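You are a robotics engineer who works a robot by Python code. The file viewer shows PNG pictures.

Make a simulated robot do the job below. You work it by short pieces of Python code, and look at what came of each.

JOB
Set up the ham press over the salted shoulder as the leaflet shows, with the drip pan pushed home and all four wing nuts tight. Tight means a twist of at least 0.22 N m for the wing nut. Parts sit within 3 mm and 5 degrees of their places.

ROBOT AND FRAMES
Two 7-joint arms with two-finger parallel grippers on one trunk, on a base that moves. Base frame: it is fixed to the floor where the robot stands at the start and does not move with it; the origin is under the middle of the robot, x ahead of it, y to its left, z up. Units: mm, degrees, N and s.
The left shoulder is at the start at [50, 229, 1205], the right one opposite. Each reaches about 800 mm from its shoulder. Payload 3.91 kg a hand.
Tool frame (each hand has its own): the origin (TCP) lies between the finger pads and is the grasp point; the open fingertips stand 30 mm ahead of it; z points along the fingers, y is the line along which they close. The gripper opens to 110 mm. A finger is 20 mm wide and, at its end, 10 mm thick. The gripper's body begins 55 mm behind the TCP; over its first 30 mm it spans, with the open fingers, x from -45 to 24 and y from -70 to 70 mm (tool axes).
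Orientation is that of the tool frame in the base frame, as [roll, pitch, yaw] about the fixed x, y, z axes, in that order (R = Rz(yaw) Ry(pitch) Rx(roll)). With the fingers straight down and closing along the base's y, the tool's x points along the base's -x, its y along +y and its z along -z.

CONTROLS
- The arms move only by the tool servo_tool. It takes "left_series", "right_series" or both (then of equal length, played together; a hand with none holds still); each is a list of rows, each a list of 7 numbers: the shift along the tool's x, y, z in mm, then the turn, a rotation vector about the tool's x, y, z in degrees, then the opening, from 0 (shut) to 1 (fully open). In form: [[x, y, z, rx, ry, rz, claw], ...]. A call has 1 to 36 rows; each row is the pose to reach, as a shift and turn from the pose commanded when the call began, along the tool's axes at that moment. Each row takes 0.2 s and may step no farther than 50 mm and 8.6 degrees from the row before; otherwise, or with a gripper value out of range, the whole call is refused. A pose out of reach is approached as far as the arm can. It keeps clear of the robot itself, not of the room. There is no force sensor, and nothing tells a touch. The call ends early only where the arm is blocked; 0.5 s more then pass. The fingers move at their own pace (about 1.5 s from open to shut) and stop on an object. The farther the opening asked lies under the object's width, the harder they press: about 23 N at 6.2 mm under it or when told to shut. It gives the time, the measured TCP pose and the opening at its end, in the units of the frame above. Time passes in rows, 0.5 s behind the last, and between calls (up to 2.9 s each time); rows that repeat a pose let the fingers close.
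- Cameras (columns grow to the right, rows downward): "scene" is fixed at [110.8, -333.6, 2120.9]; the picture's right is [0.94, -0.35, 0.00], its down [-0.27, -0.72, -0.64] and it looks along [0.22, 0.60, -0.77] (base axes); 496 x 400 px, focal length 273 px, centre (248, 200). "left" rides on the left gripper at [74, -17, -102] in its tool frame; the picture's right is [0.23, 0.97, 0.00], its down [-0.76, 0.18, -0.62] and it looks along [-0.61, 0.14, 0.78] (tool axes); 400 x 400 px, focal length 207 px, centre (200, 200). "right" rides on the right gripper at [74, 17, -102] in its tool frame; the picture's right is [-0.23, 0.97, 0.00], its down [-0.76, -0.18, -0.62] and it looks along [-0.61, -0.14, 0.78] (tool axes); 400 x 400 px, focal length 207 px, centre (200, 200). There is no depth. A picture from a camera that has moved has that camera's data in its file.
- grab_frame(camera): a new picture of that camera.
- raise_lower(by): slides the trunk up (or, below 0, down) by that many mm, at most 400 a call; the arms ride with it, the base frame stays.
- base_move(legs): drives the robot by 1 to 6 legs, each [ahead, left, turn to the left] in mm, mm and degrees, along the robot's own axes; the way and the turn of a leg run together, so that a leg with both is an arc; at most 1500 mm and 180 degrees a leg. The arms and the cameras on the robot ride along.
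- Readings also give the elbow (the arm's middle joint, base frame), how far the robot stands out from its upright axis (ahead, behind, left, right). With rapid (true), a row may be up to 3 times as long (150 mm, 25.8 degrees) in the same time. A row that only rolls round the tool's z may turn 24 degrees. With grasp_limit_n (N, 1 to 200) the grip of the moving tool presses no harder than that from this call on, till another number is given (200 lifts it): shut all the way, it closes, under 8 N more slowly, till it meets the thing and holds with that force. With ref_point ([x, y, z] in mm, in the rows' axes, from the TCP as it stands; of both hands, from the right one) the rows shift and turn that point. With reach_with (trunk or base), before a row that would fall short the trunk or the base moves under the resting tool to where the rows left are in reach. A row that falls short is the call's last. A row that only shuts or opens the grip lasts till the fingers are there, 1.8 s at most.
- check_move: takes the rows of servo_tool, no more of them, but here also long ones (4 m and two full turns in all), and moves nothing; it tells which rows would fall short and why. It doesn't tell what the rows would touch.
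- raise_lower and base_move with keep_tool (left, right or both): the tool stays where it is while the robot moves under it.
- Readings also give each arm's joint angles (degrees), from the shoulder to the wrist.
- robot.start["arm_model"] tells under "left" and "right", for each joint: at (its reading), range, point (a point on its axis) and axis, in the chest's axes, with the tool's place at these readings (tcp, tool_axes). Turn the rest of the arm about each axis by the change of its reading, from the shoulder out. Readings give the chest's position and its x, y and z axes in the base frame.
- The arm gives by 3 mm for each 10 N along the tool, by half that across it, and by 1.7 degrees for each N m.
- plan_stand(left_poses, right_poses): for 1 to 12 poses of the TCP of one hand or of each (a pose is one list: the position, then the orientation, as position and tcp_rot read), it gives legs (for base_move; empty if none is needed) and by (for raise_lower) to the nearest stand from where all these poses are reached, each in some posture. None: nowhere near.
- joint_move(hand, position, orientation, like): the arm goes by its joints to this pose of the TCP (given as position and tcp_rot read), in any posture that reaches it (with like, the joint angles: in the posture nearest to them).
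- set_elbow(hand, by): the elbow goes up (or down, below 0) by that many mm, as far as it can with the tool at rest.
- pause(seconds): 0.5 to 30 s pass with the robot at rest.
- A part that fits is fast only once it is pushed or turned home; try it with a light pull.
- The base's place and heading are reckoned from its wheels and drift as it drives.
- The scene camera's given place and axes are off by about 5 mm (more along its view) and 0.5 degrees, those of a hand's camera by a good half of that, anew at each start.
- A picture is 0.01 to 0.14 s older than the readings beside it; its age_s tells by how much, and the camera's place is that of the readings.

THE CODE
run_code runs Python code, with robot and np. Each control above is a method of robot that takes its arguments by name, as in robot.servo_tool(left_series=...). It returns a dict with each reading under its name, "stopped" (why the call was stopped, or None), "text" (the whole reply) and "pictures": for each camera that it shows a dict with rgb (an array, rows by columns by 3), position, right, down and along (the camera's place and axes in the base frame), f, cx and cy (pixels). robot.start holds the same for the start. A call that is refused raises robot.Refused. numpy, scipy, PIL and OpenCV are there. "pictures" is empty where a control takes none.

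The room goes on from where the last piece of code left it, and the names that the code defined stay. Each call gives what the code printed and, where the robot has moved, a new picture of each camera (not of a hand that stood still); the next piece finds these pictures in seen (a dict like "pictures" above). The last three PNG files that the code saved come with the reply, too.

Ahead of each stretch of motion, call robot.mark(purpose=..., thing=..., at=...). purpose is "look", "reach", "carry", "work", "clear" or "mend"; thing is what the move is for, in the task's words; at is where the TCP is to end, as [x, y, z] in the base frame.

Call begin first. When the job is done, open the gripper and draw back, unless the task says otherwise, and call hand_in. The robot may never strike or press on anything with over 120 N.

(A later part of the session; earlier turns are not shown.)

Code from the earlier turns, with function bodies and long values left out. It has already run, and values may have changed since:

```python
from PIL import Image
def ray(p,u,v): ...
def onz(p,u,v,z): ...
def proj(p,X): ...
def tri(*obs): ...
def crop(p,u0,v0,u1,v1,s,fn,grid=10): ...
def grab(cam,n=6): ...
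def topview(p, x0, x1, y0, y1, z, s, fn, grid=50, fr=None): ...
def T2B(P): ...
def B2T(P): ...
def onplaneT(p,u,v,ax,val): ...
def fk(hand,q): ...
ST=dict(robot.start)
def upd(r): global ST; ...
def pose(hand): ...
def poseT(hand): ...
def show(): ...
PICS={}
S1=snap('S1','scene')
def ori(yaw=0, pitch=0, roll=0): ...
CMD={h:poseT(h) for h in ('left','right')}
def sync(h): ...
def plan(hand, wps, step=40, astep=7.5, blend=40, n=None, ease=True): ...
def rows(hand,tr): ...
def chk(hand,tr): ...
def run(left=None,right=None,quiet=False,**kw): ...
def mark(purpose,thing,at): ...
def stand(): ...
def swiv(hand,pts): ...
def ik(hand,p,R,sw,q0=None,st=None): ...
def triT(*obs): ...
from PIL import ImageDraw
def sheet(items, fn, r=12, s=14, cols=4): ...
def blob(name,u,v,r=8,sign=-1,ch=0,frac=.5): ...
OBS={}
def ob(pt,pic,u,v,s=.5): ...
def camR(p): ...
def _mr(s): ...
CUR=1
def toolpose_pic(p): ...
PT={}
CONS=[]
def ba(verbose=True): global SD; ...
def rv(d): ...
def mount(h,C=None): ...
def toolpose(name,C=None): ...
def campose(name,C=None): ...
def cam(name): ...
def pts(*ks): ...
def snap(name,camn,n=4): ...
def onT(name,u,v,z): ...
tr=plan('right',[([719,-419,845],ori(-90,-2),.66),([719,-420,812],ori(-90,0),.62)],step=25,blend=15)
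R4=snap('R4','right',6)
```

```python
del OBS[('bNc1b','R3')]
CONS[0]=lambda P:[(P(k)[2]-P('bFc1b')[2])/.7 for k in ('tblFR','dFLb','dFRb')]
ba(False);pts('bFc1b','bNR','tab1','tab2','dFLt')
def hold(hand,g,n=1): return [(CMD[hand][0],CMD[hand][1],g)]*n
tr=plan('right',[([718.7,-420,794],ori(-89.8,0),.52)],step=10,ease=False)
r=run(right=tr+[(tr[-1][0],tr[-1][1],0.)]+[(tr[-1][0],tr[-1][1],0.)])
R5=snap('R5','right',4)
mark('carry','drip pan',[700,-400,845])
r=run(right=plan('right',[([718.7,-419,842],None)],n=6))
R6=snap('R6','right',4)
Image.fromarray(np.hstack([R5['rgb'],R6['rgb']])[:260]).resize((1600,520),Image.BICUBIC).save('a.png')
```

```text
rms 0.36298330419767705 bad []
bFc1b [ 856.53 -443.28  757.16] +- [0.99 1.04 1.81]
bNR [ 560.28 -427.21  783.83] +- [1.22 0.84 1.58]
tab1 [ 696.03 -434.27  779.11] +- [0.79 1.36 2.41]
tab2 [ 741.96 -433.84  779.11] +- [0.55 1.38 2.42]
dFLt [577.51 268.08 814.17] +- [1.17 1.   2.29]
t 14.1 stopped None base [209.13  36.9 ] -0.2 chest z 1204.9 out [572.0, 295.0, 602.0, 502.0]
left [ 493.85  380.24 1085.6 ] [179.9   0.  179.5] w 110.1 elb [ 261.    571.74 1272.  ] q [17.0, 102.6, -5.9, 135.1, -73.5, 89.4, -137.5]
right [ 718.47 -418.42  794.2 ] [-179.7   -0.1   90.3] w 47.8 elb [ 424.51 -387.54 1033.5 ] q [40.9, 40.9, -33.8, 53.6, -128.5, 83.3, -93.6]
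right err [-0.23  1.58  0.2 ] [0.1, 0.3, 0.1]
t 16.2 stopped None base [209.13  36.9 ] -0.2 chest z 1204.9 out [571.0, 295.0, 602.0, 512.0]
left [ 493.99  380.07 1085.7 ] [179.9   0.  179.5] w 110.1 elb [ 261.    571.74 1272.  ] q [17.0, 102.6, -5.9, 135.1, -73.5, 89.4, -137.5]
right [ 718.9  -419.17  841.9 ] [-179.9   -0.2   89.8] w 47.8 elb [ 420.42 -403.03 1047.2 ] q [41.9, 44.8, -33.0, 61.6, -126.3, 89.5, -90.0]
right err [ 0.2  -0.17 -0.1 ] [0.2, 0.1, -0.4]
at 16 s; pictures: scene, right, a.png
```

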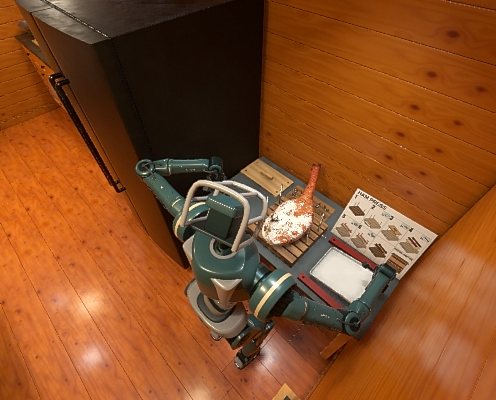

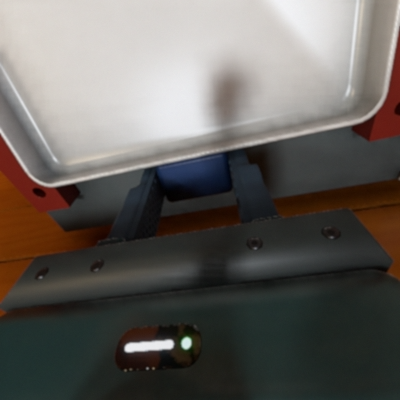

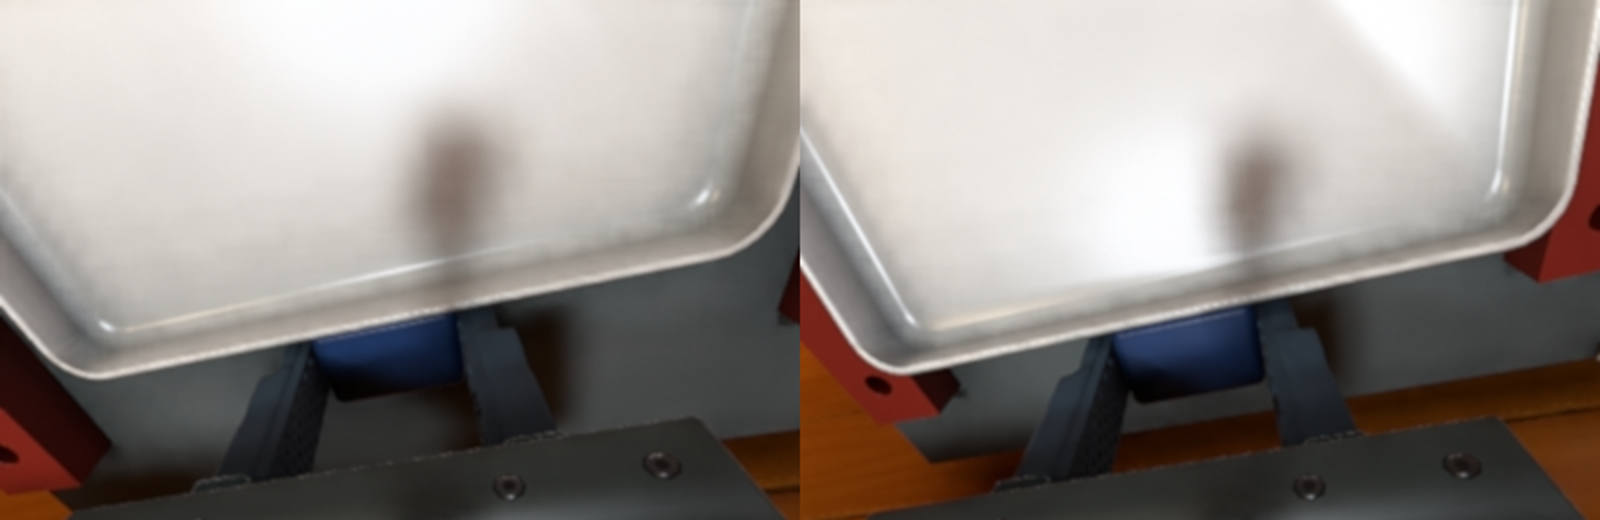

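```python
def rrect(L,W,r,n=8):
    o=[]
    for cx,cy,a0 in ((L-r,W/2-r,0),(r,W/2-r,90),(r,-W/2+r,180),(L-r,-W/2+r,270)):
        for t in np.radians(a0+np.linspace(0,90,n)): o.append([cx+r*np.cos(t),cy+r*np.sin(t),0])
    o=np.array(o+[o[0]]);out=[]
    for a,b in zip(o[:-1],o[1:]):
        m=max(1,int(np.linalg.norm(b-a)/8));out+=[a+(b-a)*k/m for k in range(m)]
    return np.array(out)
RIM=rrect(262,221,15)
def overlay(name,curves,box,s,fn,dots=False):
    c=cam(name);u0,v0,u1,v1=box
    im=Image.fromarray(c['rgb'][v0:v1,u0:u1]).resize(((u1-u0)*s,(v1-v0)*s),Image.BICUBIC);d=ImageDraw.Draw(im)
    cols=[(0,255,0),(255,0,255),(0,200,255),(255,255,0),(255,0,0)]
    for i,P in enumerate(curves):
        P=np.atleast_2d(P);ok=(P-c['position'])@c['along']>5
        uv=(proj(c,P[ok])-[u0,v0])*s
        for a in uv: d.ellipse([a[0]-1.2,a[1]-1.2,a[0]+1.2,a[1]+1.2],fill=cols[i%5])
    if fn: im.save(fn)
    return im
t5,Rr5=toolpose('R5');t6,Rr6=toolpose('R6')
rim0=RIM@rv([0,0,90]).T+[719.2,-405.5,781]
cur=[]
for ang in (0,5,10):
    piv=np.array([719,-420,772.])
    P=(rim0-piv)@rv([-ang,0,0]).T+piv+(t6-t5)
    cur.append(P)
S6=snap('S6','scene')
overlay('R6',cur,(0,0,400,260),4,'a.png');overlay('S6',cur,(290,230,400,330),10,'b.png');overlay('R5',[rim0],(0,0,400,260),3,'c.png');
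```

```text
at 16 s; pictures: a.png, b.png, c.png
```

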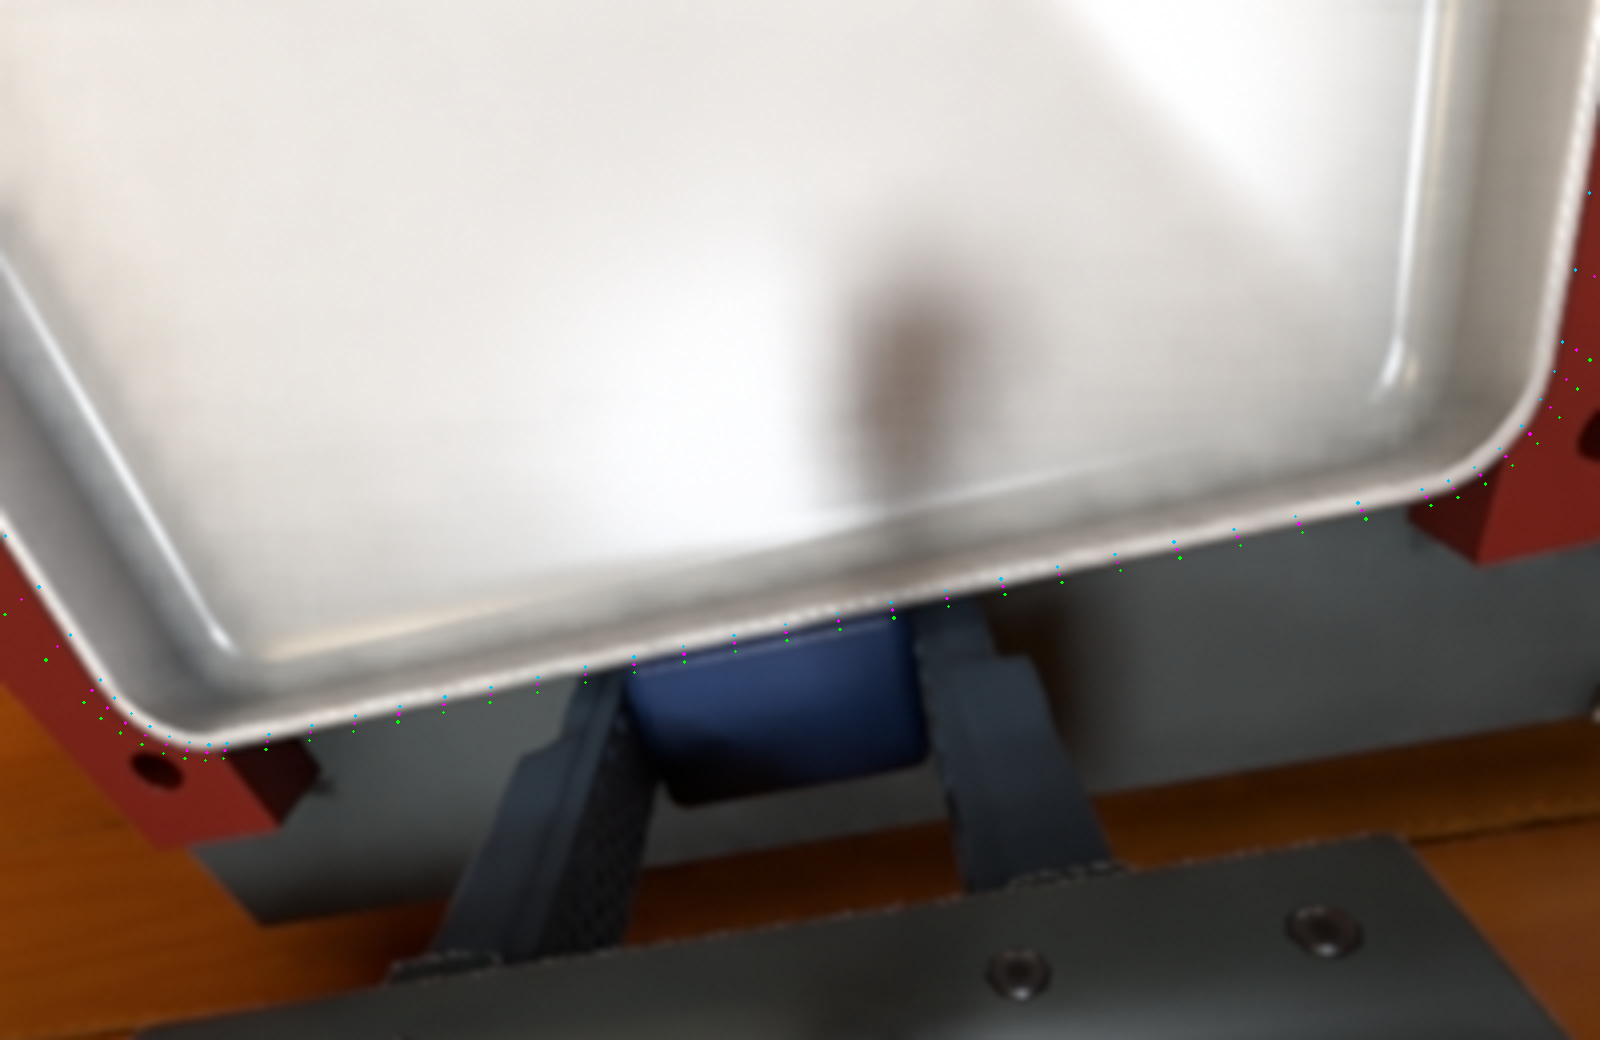

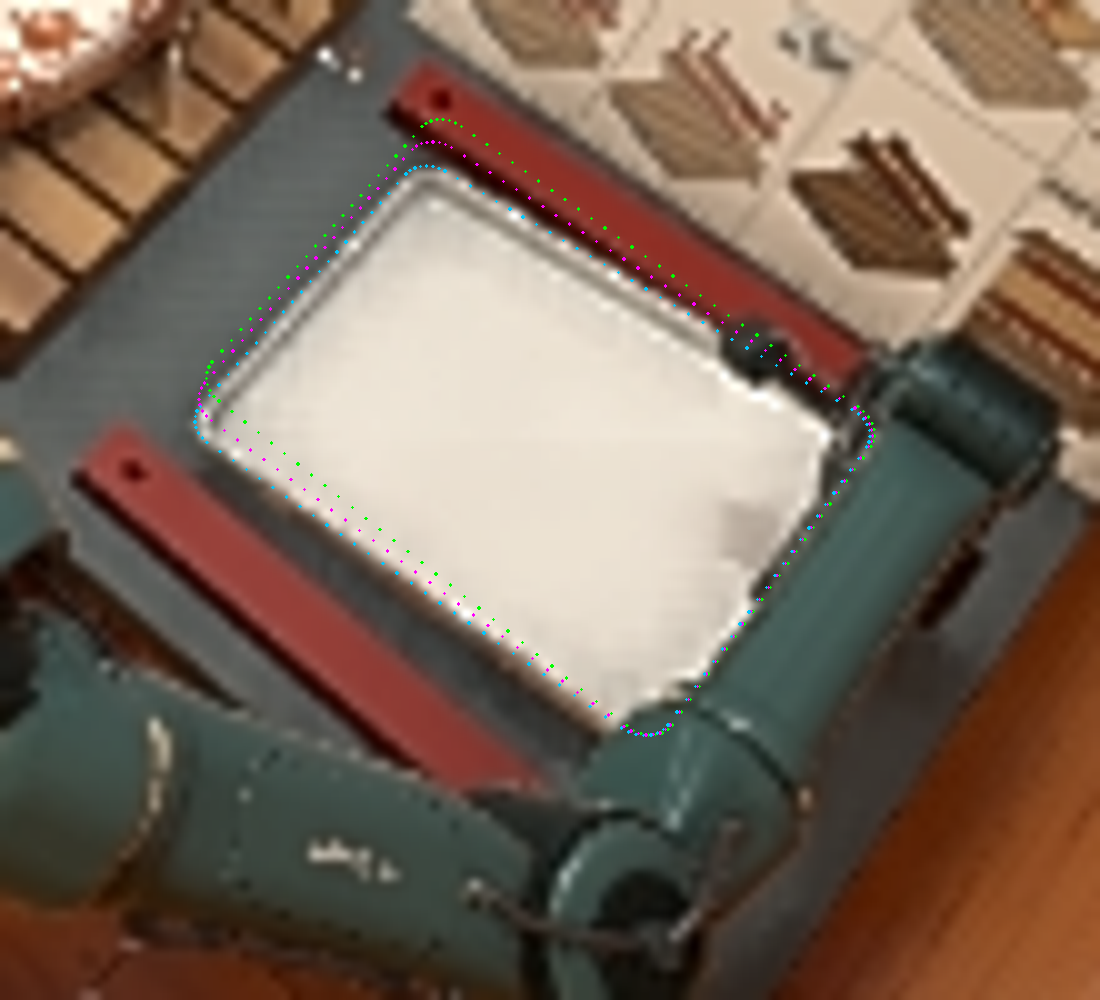

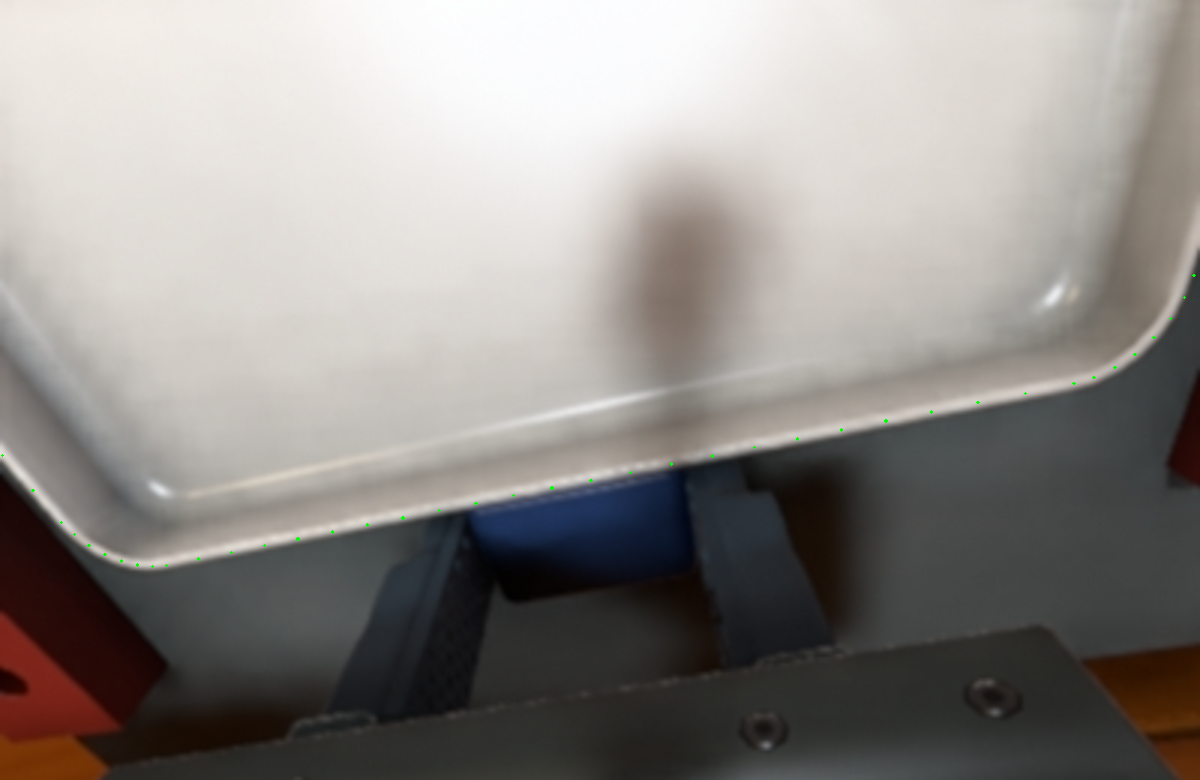

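```python
print(swiv('right',fk('right',ST['right_joint angles'])[2]))
q0=np.array(ST['right_joint angles']);q0[6]=-160
for b in (-420,-365):
  for pit in (0,15,25):
    for sw in (-35,-10):
        p=np.array([719,b,763.])-30*ori(0,pit)[:,2]
        q,P_,e,m=ik('right',p,ori(0,pit),sw,q0);print(b,pit,sw,q,P_[3],round(e,1),round(m))
print('yaw180')
q0[6]=0
q,P_,e,m=ik('right',[719,-420,793],ori(180),-35,q0);print(q,P_[3])
for stn in ([0,37,1205,0],[-50,37,1205,0],[0,80,1205,0]):
  for a in (290,400,520):
    q0=np.array([60,20,-40,100,-100,100,150.])
    q,P_,e,m=ik('right',[a,104,802],ori(90),-35,q0,stn);print(stn,a,q,P_[3],round(e,1),round(m))
```

```text
-32.06740004995759
-420 0 -35 [  39.35   40.31  -30.43   54.23 -130.81   83.88 -183.94] [ 423.71 -384.55 1027.93] 0.0 -12
-420 0 -10 [  50.45   48.15  -60.61   54.23 -109.72   73.94 -178.04] [ 431.97 -411.05 1072.47] 0.0 -6
-420 15 -35 [  23.28   44.29  -18.85   71.43 -132.52   72.06 -180.4 ] [ 363.13 -403.35 1004.35] 0.0 -8
-420 15 -10 [  35.76   56.2   -49.08   71.43 -116.01   59.85 -171.33] [ 374.86 -440.77 1062.39] 0.0 1
-420 25 -35 [  13.36   44.55  -11.76   78.63 -134.27   62.06 -179.96] [ 327.   -405.91  991.62] 0.0 -8
-420 25 -10 [  24.24   58.56  -40.01   78.63 -121.78   49.4  -168.05] [ 340.94 -449.22 1053.69] 0.0 4
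-365 0 -35 [  37.3    38.72  -32.96   62.97 -131.49   85.98 -174.81] [ 420.41 -377.13 1017.23] 0.0 -3
-365 0 -10 [  50.33   47.28  -63.42   62.97 -111.38   74.72 -167.85] [ 433.94 -407.4  1069.11] 0.0 4
-365 15 -35 [  22.78   42.64  -23.29   78.78 -135.68   73.73 -171.01] [ 363.6  -395.65  996.75] 0.0 1
-365 15 -10 [  37.51   54.85  -54.09   78.78 -120.59   61.08 -160.3 ] [ 382.18 -435.74 1059.93] 0.0 12
-365 25 -35 [  13.37   43.17  -17.2    85.68 -139.54   63.66 -169.71] [ 328.07 -399.13  985.34] 0.0 2
-365 25 -10 [  27.13   57.4   -46.6    85.68 -129.04   51.29 -155.49] [ 350.1  -444.8  1051.58] 0.0 17
yaw180
[  39.39   40.3   -30.46   54.17 -130.81   83.87   -3.96] [ 423.88 -384.48 1028.01]
[0, 37, 1205, 0] 290 [  45.49    4.46  -87.08   96.39 -134.25   93.43  179.33] [ 272.26 -196.24  987.95] 0.0 -7
[0, 37, 1205, 0] 400 [  49.42    0.45  -77.58   75.99 -132.02   89.78  161.01] [ 288.39 -174.94 1006.49] 0.0 11
[0, 37, 1205, 0] 520 [  59.12  -14.1   -70.18   34.23 -128.93   79.54  136.61] [ 307.61  -98.21 1058.82] 0.0 9
[-50, 37, 1205, 0] 290 [  46.86    3.36  -82.29   88.22 -133.19   92.12  170.97] [ 228.54 -190.43  994.54] 0.0 1
[-50, 37, 1205, 0] 400 [  52.43   -3.54  -74.35   62.94 -131.04   86.9   152.27] [ 247.63 -153.67 1021.32] 0.0 19
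[-50, 37, 1205, 0] 520 [  66.04  -24.17  -72.3     7.55 -120.63   68.61  123.23] [ 253.84  -47.7  1098.83] 17.7 -1
[0, 80, 1205, 0] 290 [  43.49   12.26  -85.01  103.64 -135.48   94.37  177.45] [ 262.69 -195.42  983.33] 0.0 -5
[0, 80, 1205, 0] 400 [  47.34    7.86  -75.22   83.59 -132.7    91.28  159.52] [ 281.24 -172.26  998.81] 0.0 12
[0, 80, 1205, 0] 520 [  56.43   -4.52  -68.76   47.43 -129.96   83.07  137.98] [ 310.31 -106.   1040.93] 0.0 18
at 16 s; pictures: none, as the robot has not moved
```

```python
mark('mend','drip pan',[719,-364,794])
tr=plan('right',[([718.7,-375,800],None),([718.7,-363,794],None)],step=18,blend=8)
r=run(right=tr+[(tr[-1][0],tr[-1][1],.58)])
R7=snap('R7','right',4);S7=snap('S7','scene')
overlay('R7',[rim0+[0,56,0]],(0,0,400,260),3,'a.png');overlay('S7',[rim0+[0,56,0]],(290,230,400,330),8,'b.png')
for pit in (0,6):
    tr=plan('right',[([719,-363,826],ori(-80)),([719,-360,828],ori(0,pit)),([719,-360,795],ori(0,pit))],blend=10)
    print(pit,chk('right',tr))
```

```text
t 18.3 stopped None base [209.13  36.9 ] -0.2 chest z 1204.9 out [570.0, 295.0, 602.0, 489.0]
left [ 493.85  380.24 1085.6 ] [179.9   0.  179.5] w 110.1 elb [ 261.    571.74 1272.  ] q [17.0, 102.6, -5.9, 135.1, -73.5, 89.4, -137.5]
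right [ 718.93 -364.12  793.7 ] [-179.9   -0.3   90.1] w 63.7 elb [ 420.33 -379.36 1023.  ] q [38.6, 39.7, -36.3, 63.1, -129.1, 85.0, -83.7]
right err [ 0.23 -1.12 -0.3 ] [0.3, 0.1, -0.1]
0 every row is in reach
6 every row is in reach
at 18 s; pictures: scene, right, a.png, b.png
```

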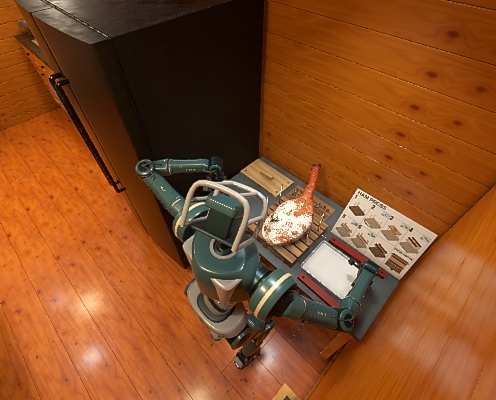

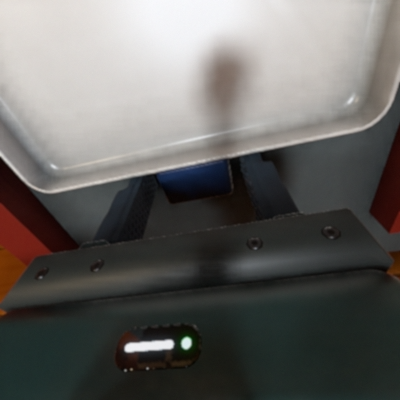

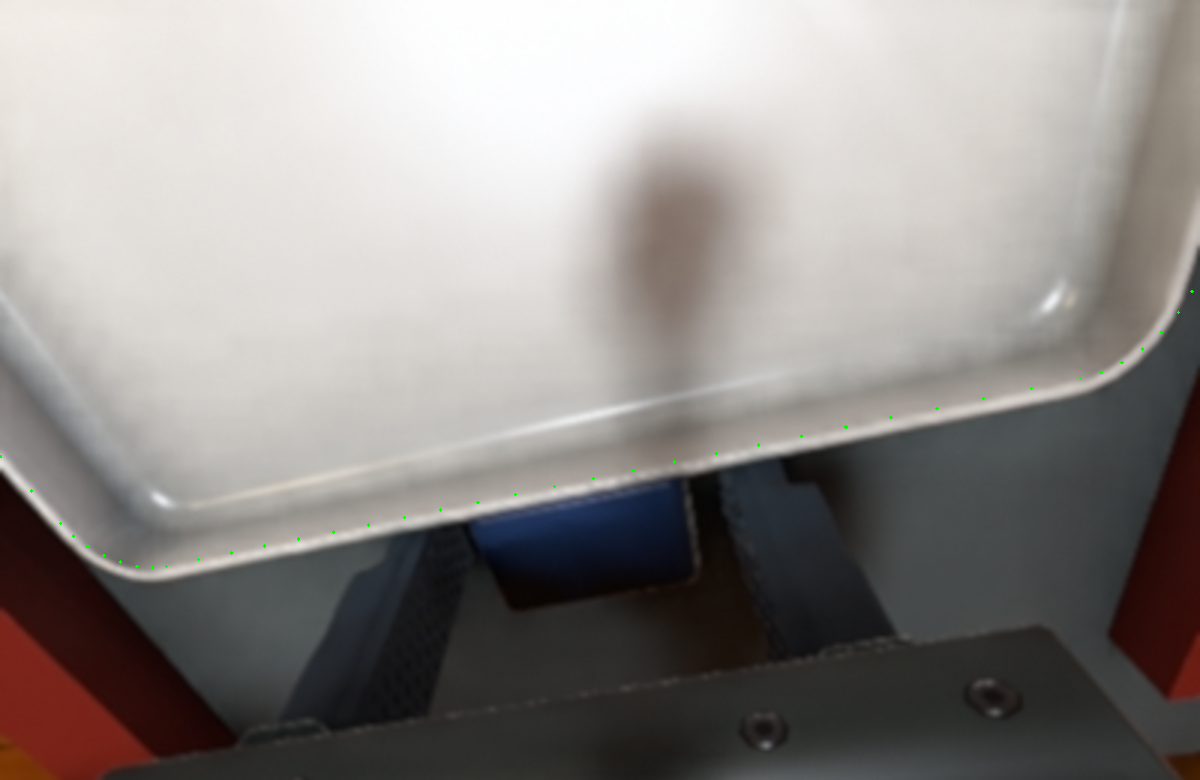

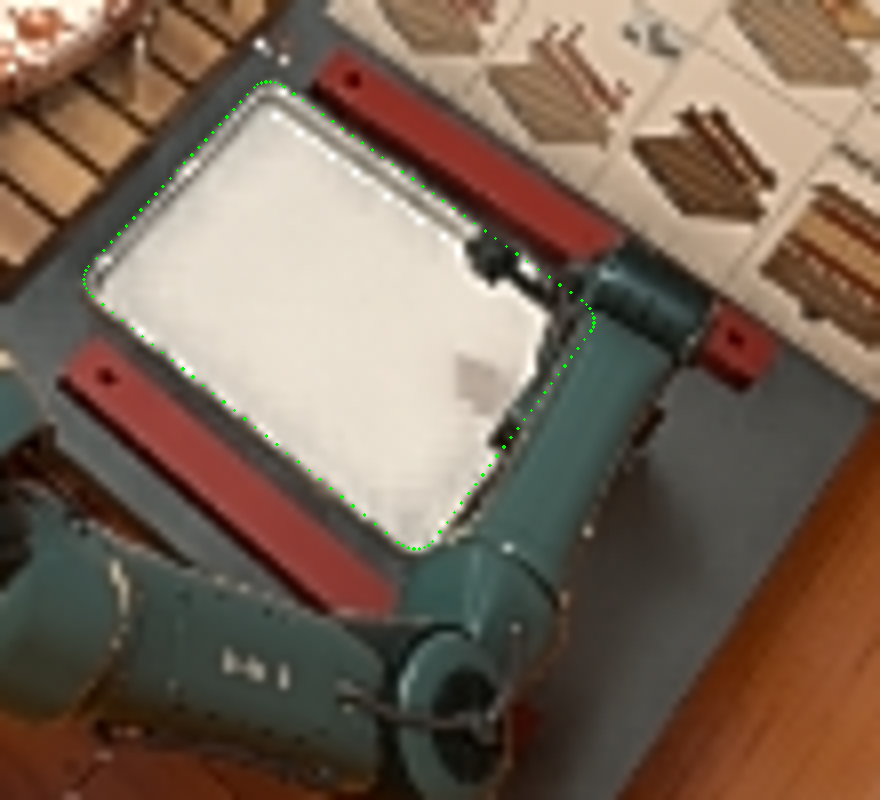

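```python
mark('mend','drip pan',[719,-364,806])
tr=plan('right',[([718.7,-365,827],ori(-88),.55),([718.7,-364,828],ori(-3),.52),([718.7,-364,808],ori(0),.52)],step=18,astep=8.3,blend=6)
r=run(right=tr)
R8=snap('R8','right',4)
overlay('R8',[rim0+[0,53,0],[PT['tab1']+[0,53,0],PT['tab2']+[0,53,0]]],(0,0,400,260),4,'a.png');
```

```text
t 21.8 stopped None base [209.13  36.9 ] -0.2 chest z 1204.7 out [558.0, 295.0, 602.0, 508.0]
left [ 493.85  380.24 1085.7 ] [179.9   0.  179.5] w 110.1 elb [ 261.    571.74 1272.  ] q [17.0, 102.6, -5.9, 135.1, -73.4, 89.4, -137.6]
right [ 717.32 -362.84  806.7 ] [ 179.8    0.1 -179.9] w 57.4 elb [ 424.2  -400.03 1046.5 ] q [43.7, 44.9, -47.9, 65.8, -120.4, 82.3, -169.4]
right err [-1.38  1.16 -1.3 ] [0.2, -0.1, 0.1]
at 22 s; pictures: scene, right, a.png
```

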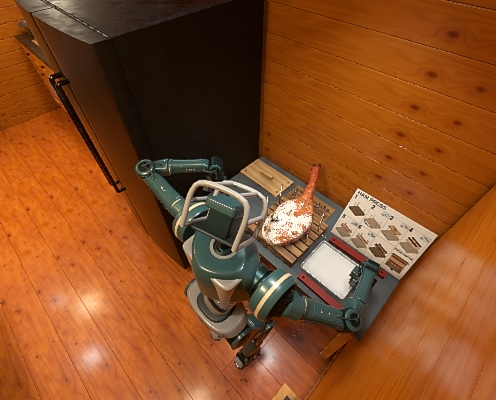

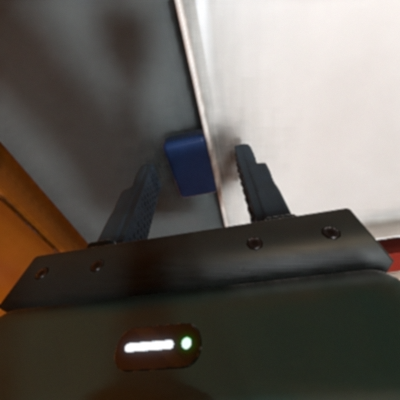

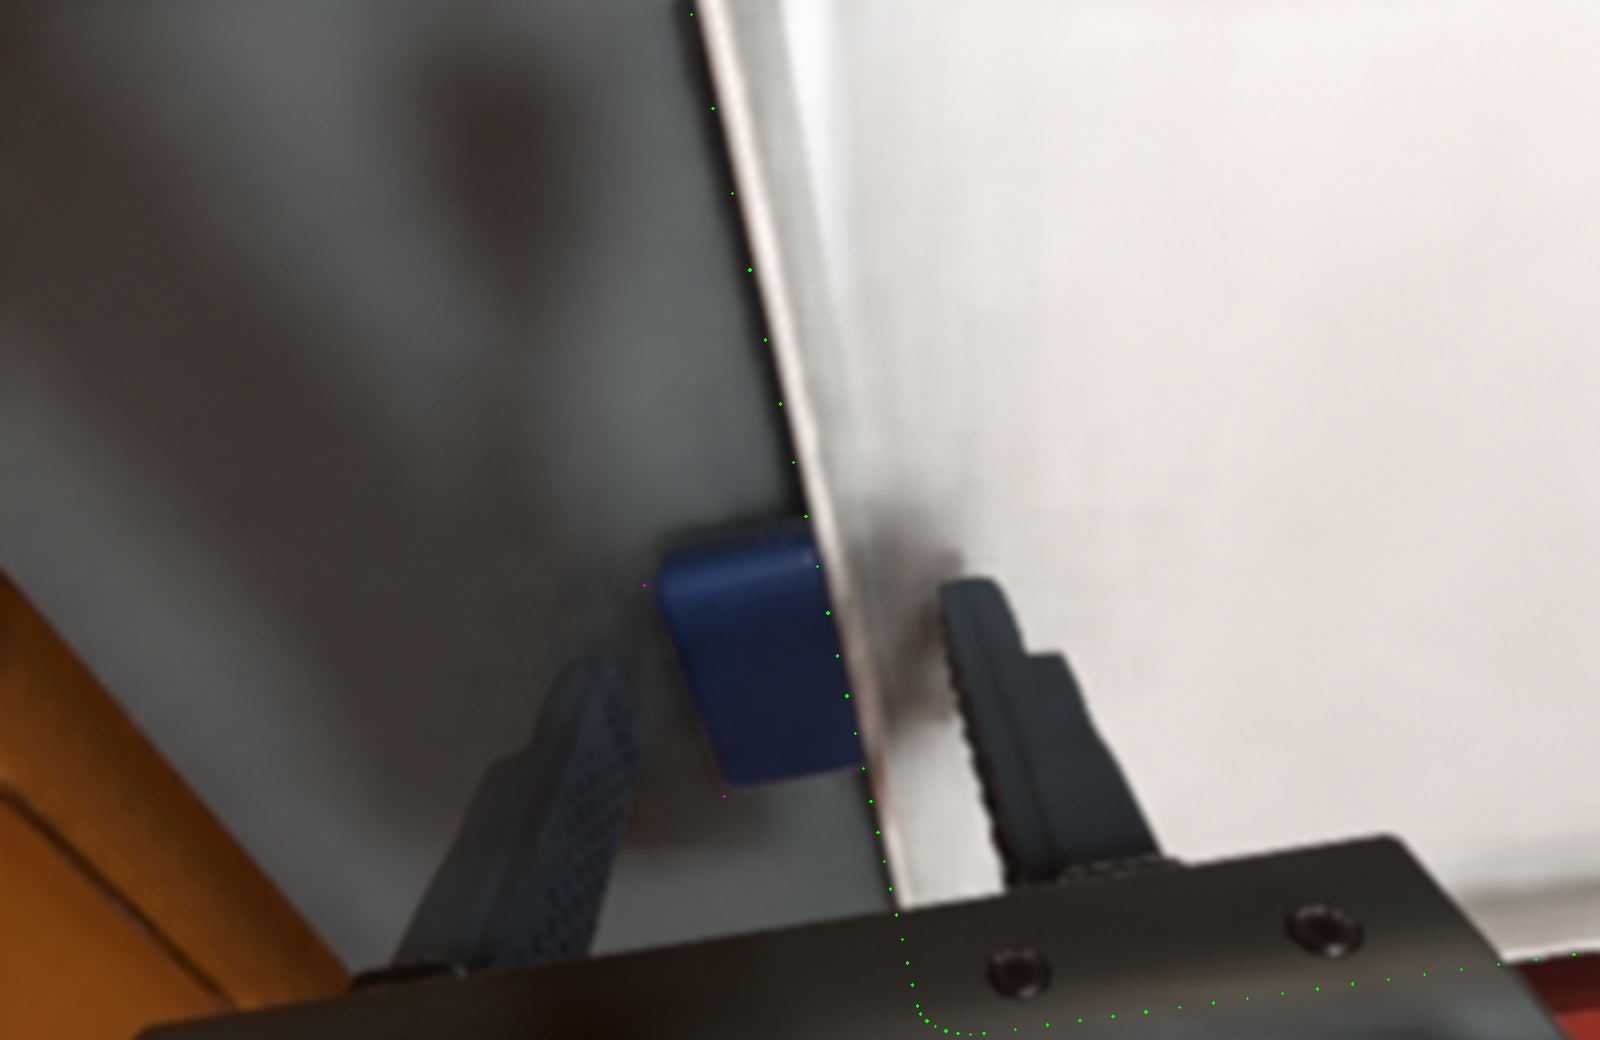

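```python
mark('mend','drip pan',[719,-364,795])
tr=plan('right',[([719.2,-364,795],ori(0),.45)],step=8,ease=False)
r=run(right=tr+[(tr[-1][0],tr[-1][1],0.)]*2)
R9=snap('R9','right',4)
mark('carry','drip pan',[715,-360,845])
r=run(right=plan('right',[([717,-361,842],None)],n=6))
R10=snap('R10','right',4);S10=snap('S10','scene')
t5=toolpose('R9')[0];t6=toolpose('R10')[0]
rim1=rim0+[0,54,0]
cur=[(rim1-[719,-364,772.])@rv([-ang,0,0]).T+[719,-364,772.]+(t6-t5) for ang in (0,5,10)]
overlay('S10',cur,(290,230,400,330),10,'b.png')
Image.fromarray(np.hstack([R9['rgb'],R10['rgb']])[:260]).resize((1600,520),Image.BICUBIC).save('a.png')
```

```text
t 23.5 stopped None base [209.13  36.9 ] -0.2 chest z 1204.7 out [558.0, 295.0, 602.0, 504.0]
left [ 493.81  380.15 1085.7 ] [179.9   0.  179.5] w 110.1 elb [ 261.    571.74 1272.  ] q [17.0, 102.6, -5.8, 135.1, -73.4, 89.4, -137.6]
right [ 717.92 -363.22  794.4 ] [179.9   0.1 180. ] w 32.6 elb [ 423.67 -400.01 1044.3 ] q [43.3, 43.8, -48.4, 63.4, -120.8, 80.5, -170.3]
right err [-1.28  0.78 -0.6 ] [0.1, -0.1, 0.0]
t 25.0 stopped None base [209.13  36.9 ] -0.2 chest z 1206.9 out [557.0, 295.0, 602.0, 516.0]
left [ 493.99  380.07 1085.6 ] [179.9   0.  179.5] w 110.1 elb [ 258.69  567.41 1276.  ] q [17.0, 102.5, -6.4, 135.2, -73.8, 89.2, -137.5]
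right [ 716.3  -360.73  840.9 ] [-179.8    0.  -179.9] w 32.6 elb [ 420.25 -409.44 1057.6 ] q [44.1, 46.6, -45.2, 70.7, -120.4, 87.2, -167.7]
right err [-0.7   0.27 -1.1 ] [-0.2, -0.0, 0.1]
at 25 s; pictures: scene, right, b.png, a.png
```

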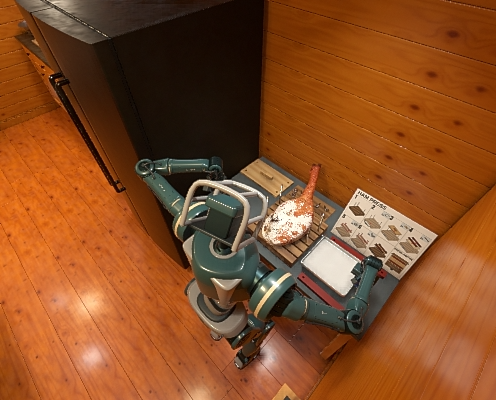

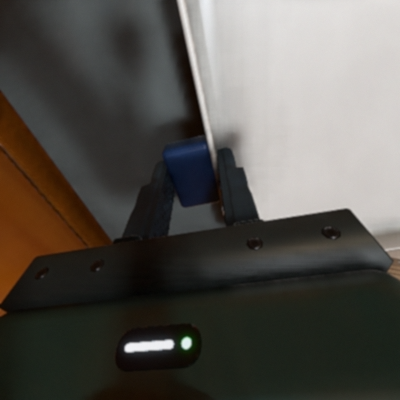

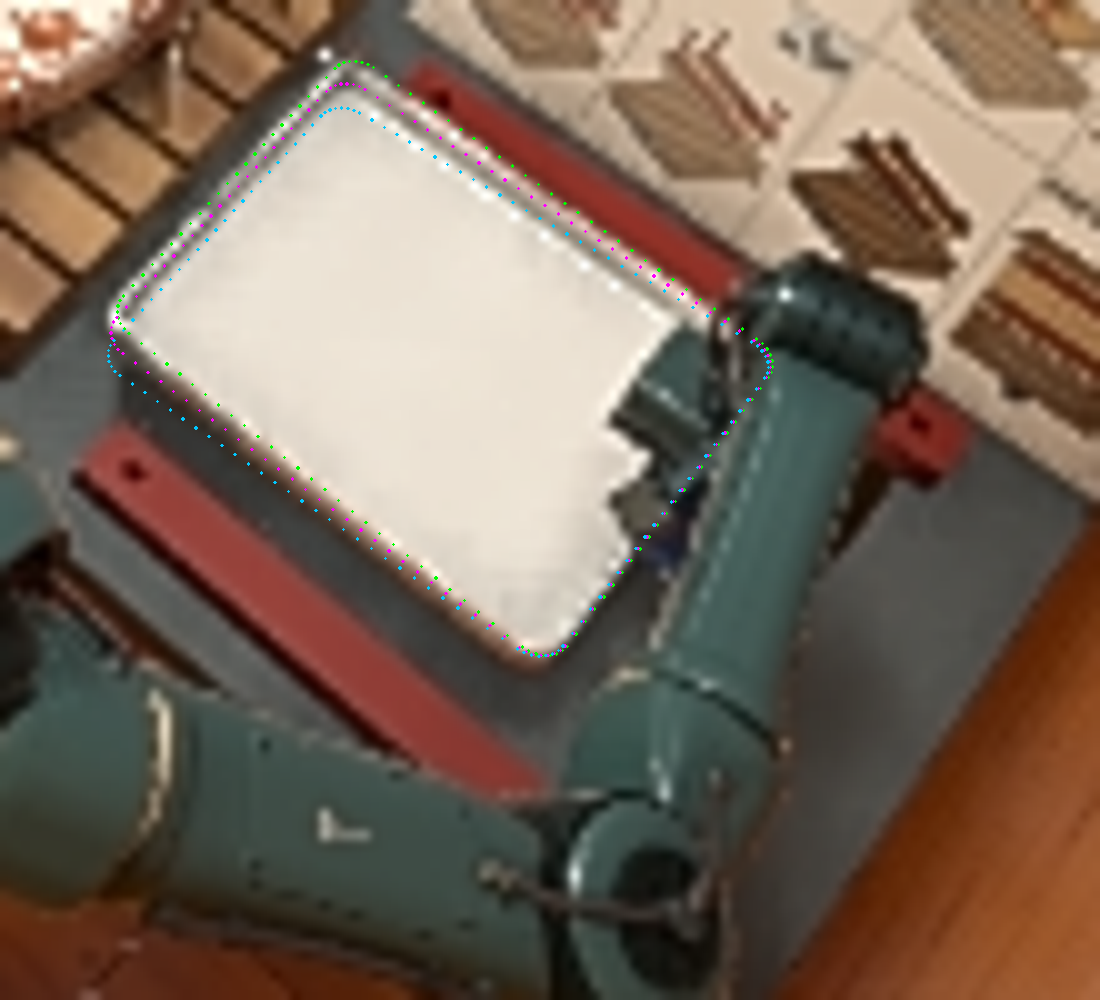

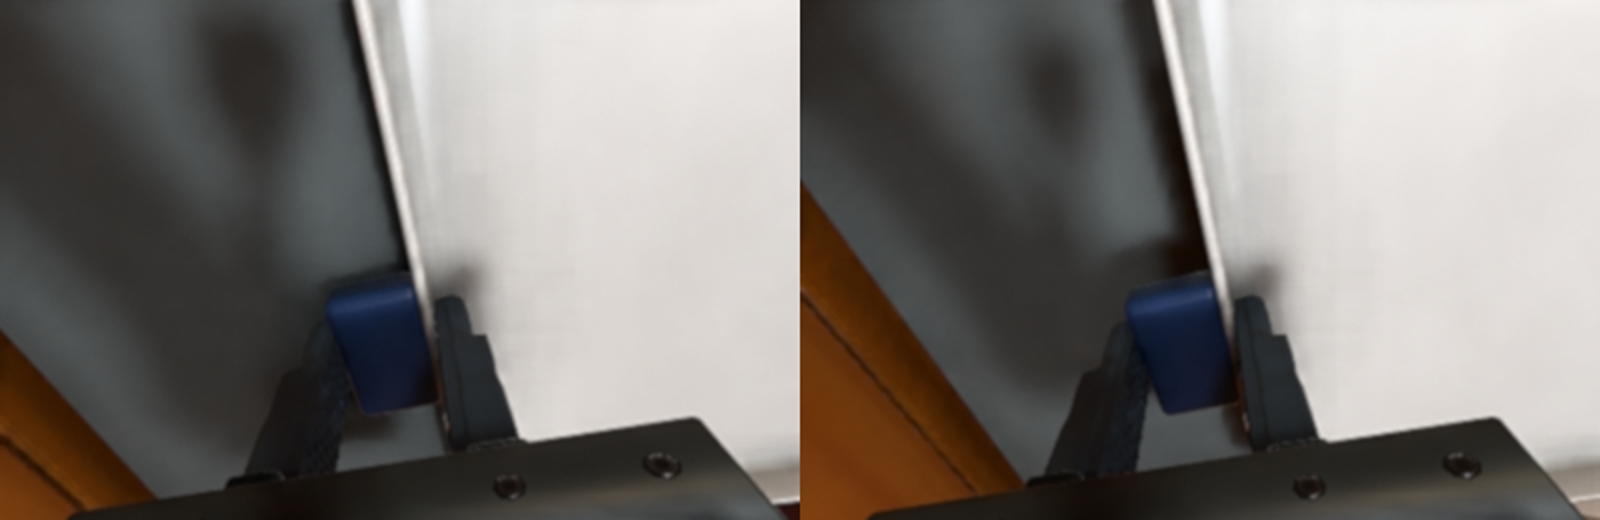

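```python
def bmove(legs,**kw):
    global CUR
    before={h:poseT(h) for h in CMD};st0=stand()
    r=upd(robot.base_move(legs=legs,**kw));CUR+=1
    for h in CMD: sync(h)
    show();return r
mark('carry','drip pan',[527,-361,842])
r=bmove([[-190,0,0]])
S11=snap('S11','scene');L11=snap('L11','left');R11=snap('R11','right')
crop(S1,160,220,300,390,7,'a.png',20);crop(S11,110,220,300,400,7,'b.png',20);crop(L11,0,60,400,300,4,'c.png',20)
```

```text
t 26.4 stopped None base [16.65 43.29] -0.4 chest z 1207.5 out [555.0, 295.0, 602.0, 516.0]
left [ 300.49  380.12 1087.6 ] [-179.9    0.2  179.5] w 110.1 elb [  67.3   569.68 1275.1 ] q [17.2, 102.5, -6.5, 135.2, -73.9, 89.1, -137.5]
right [ 522.96 -361.3   843.2 ] [-179.9    0.2 -179.9] w 32.6 elb [ 231.03 -410.35 1056.5 ] q [44.1, 46.7, -45.2, 70.8, -120.5, 87.1, -167.8]
at 26 s; pictures: scene, right, left, a.png, b.png, c.png
```

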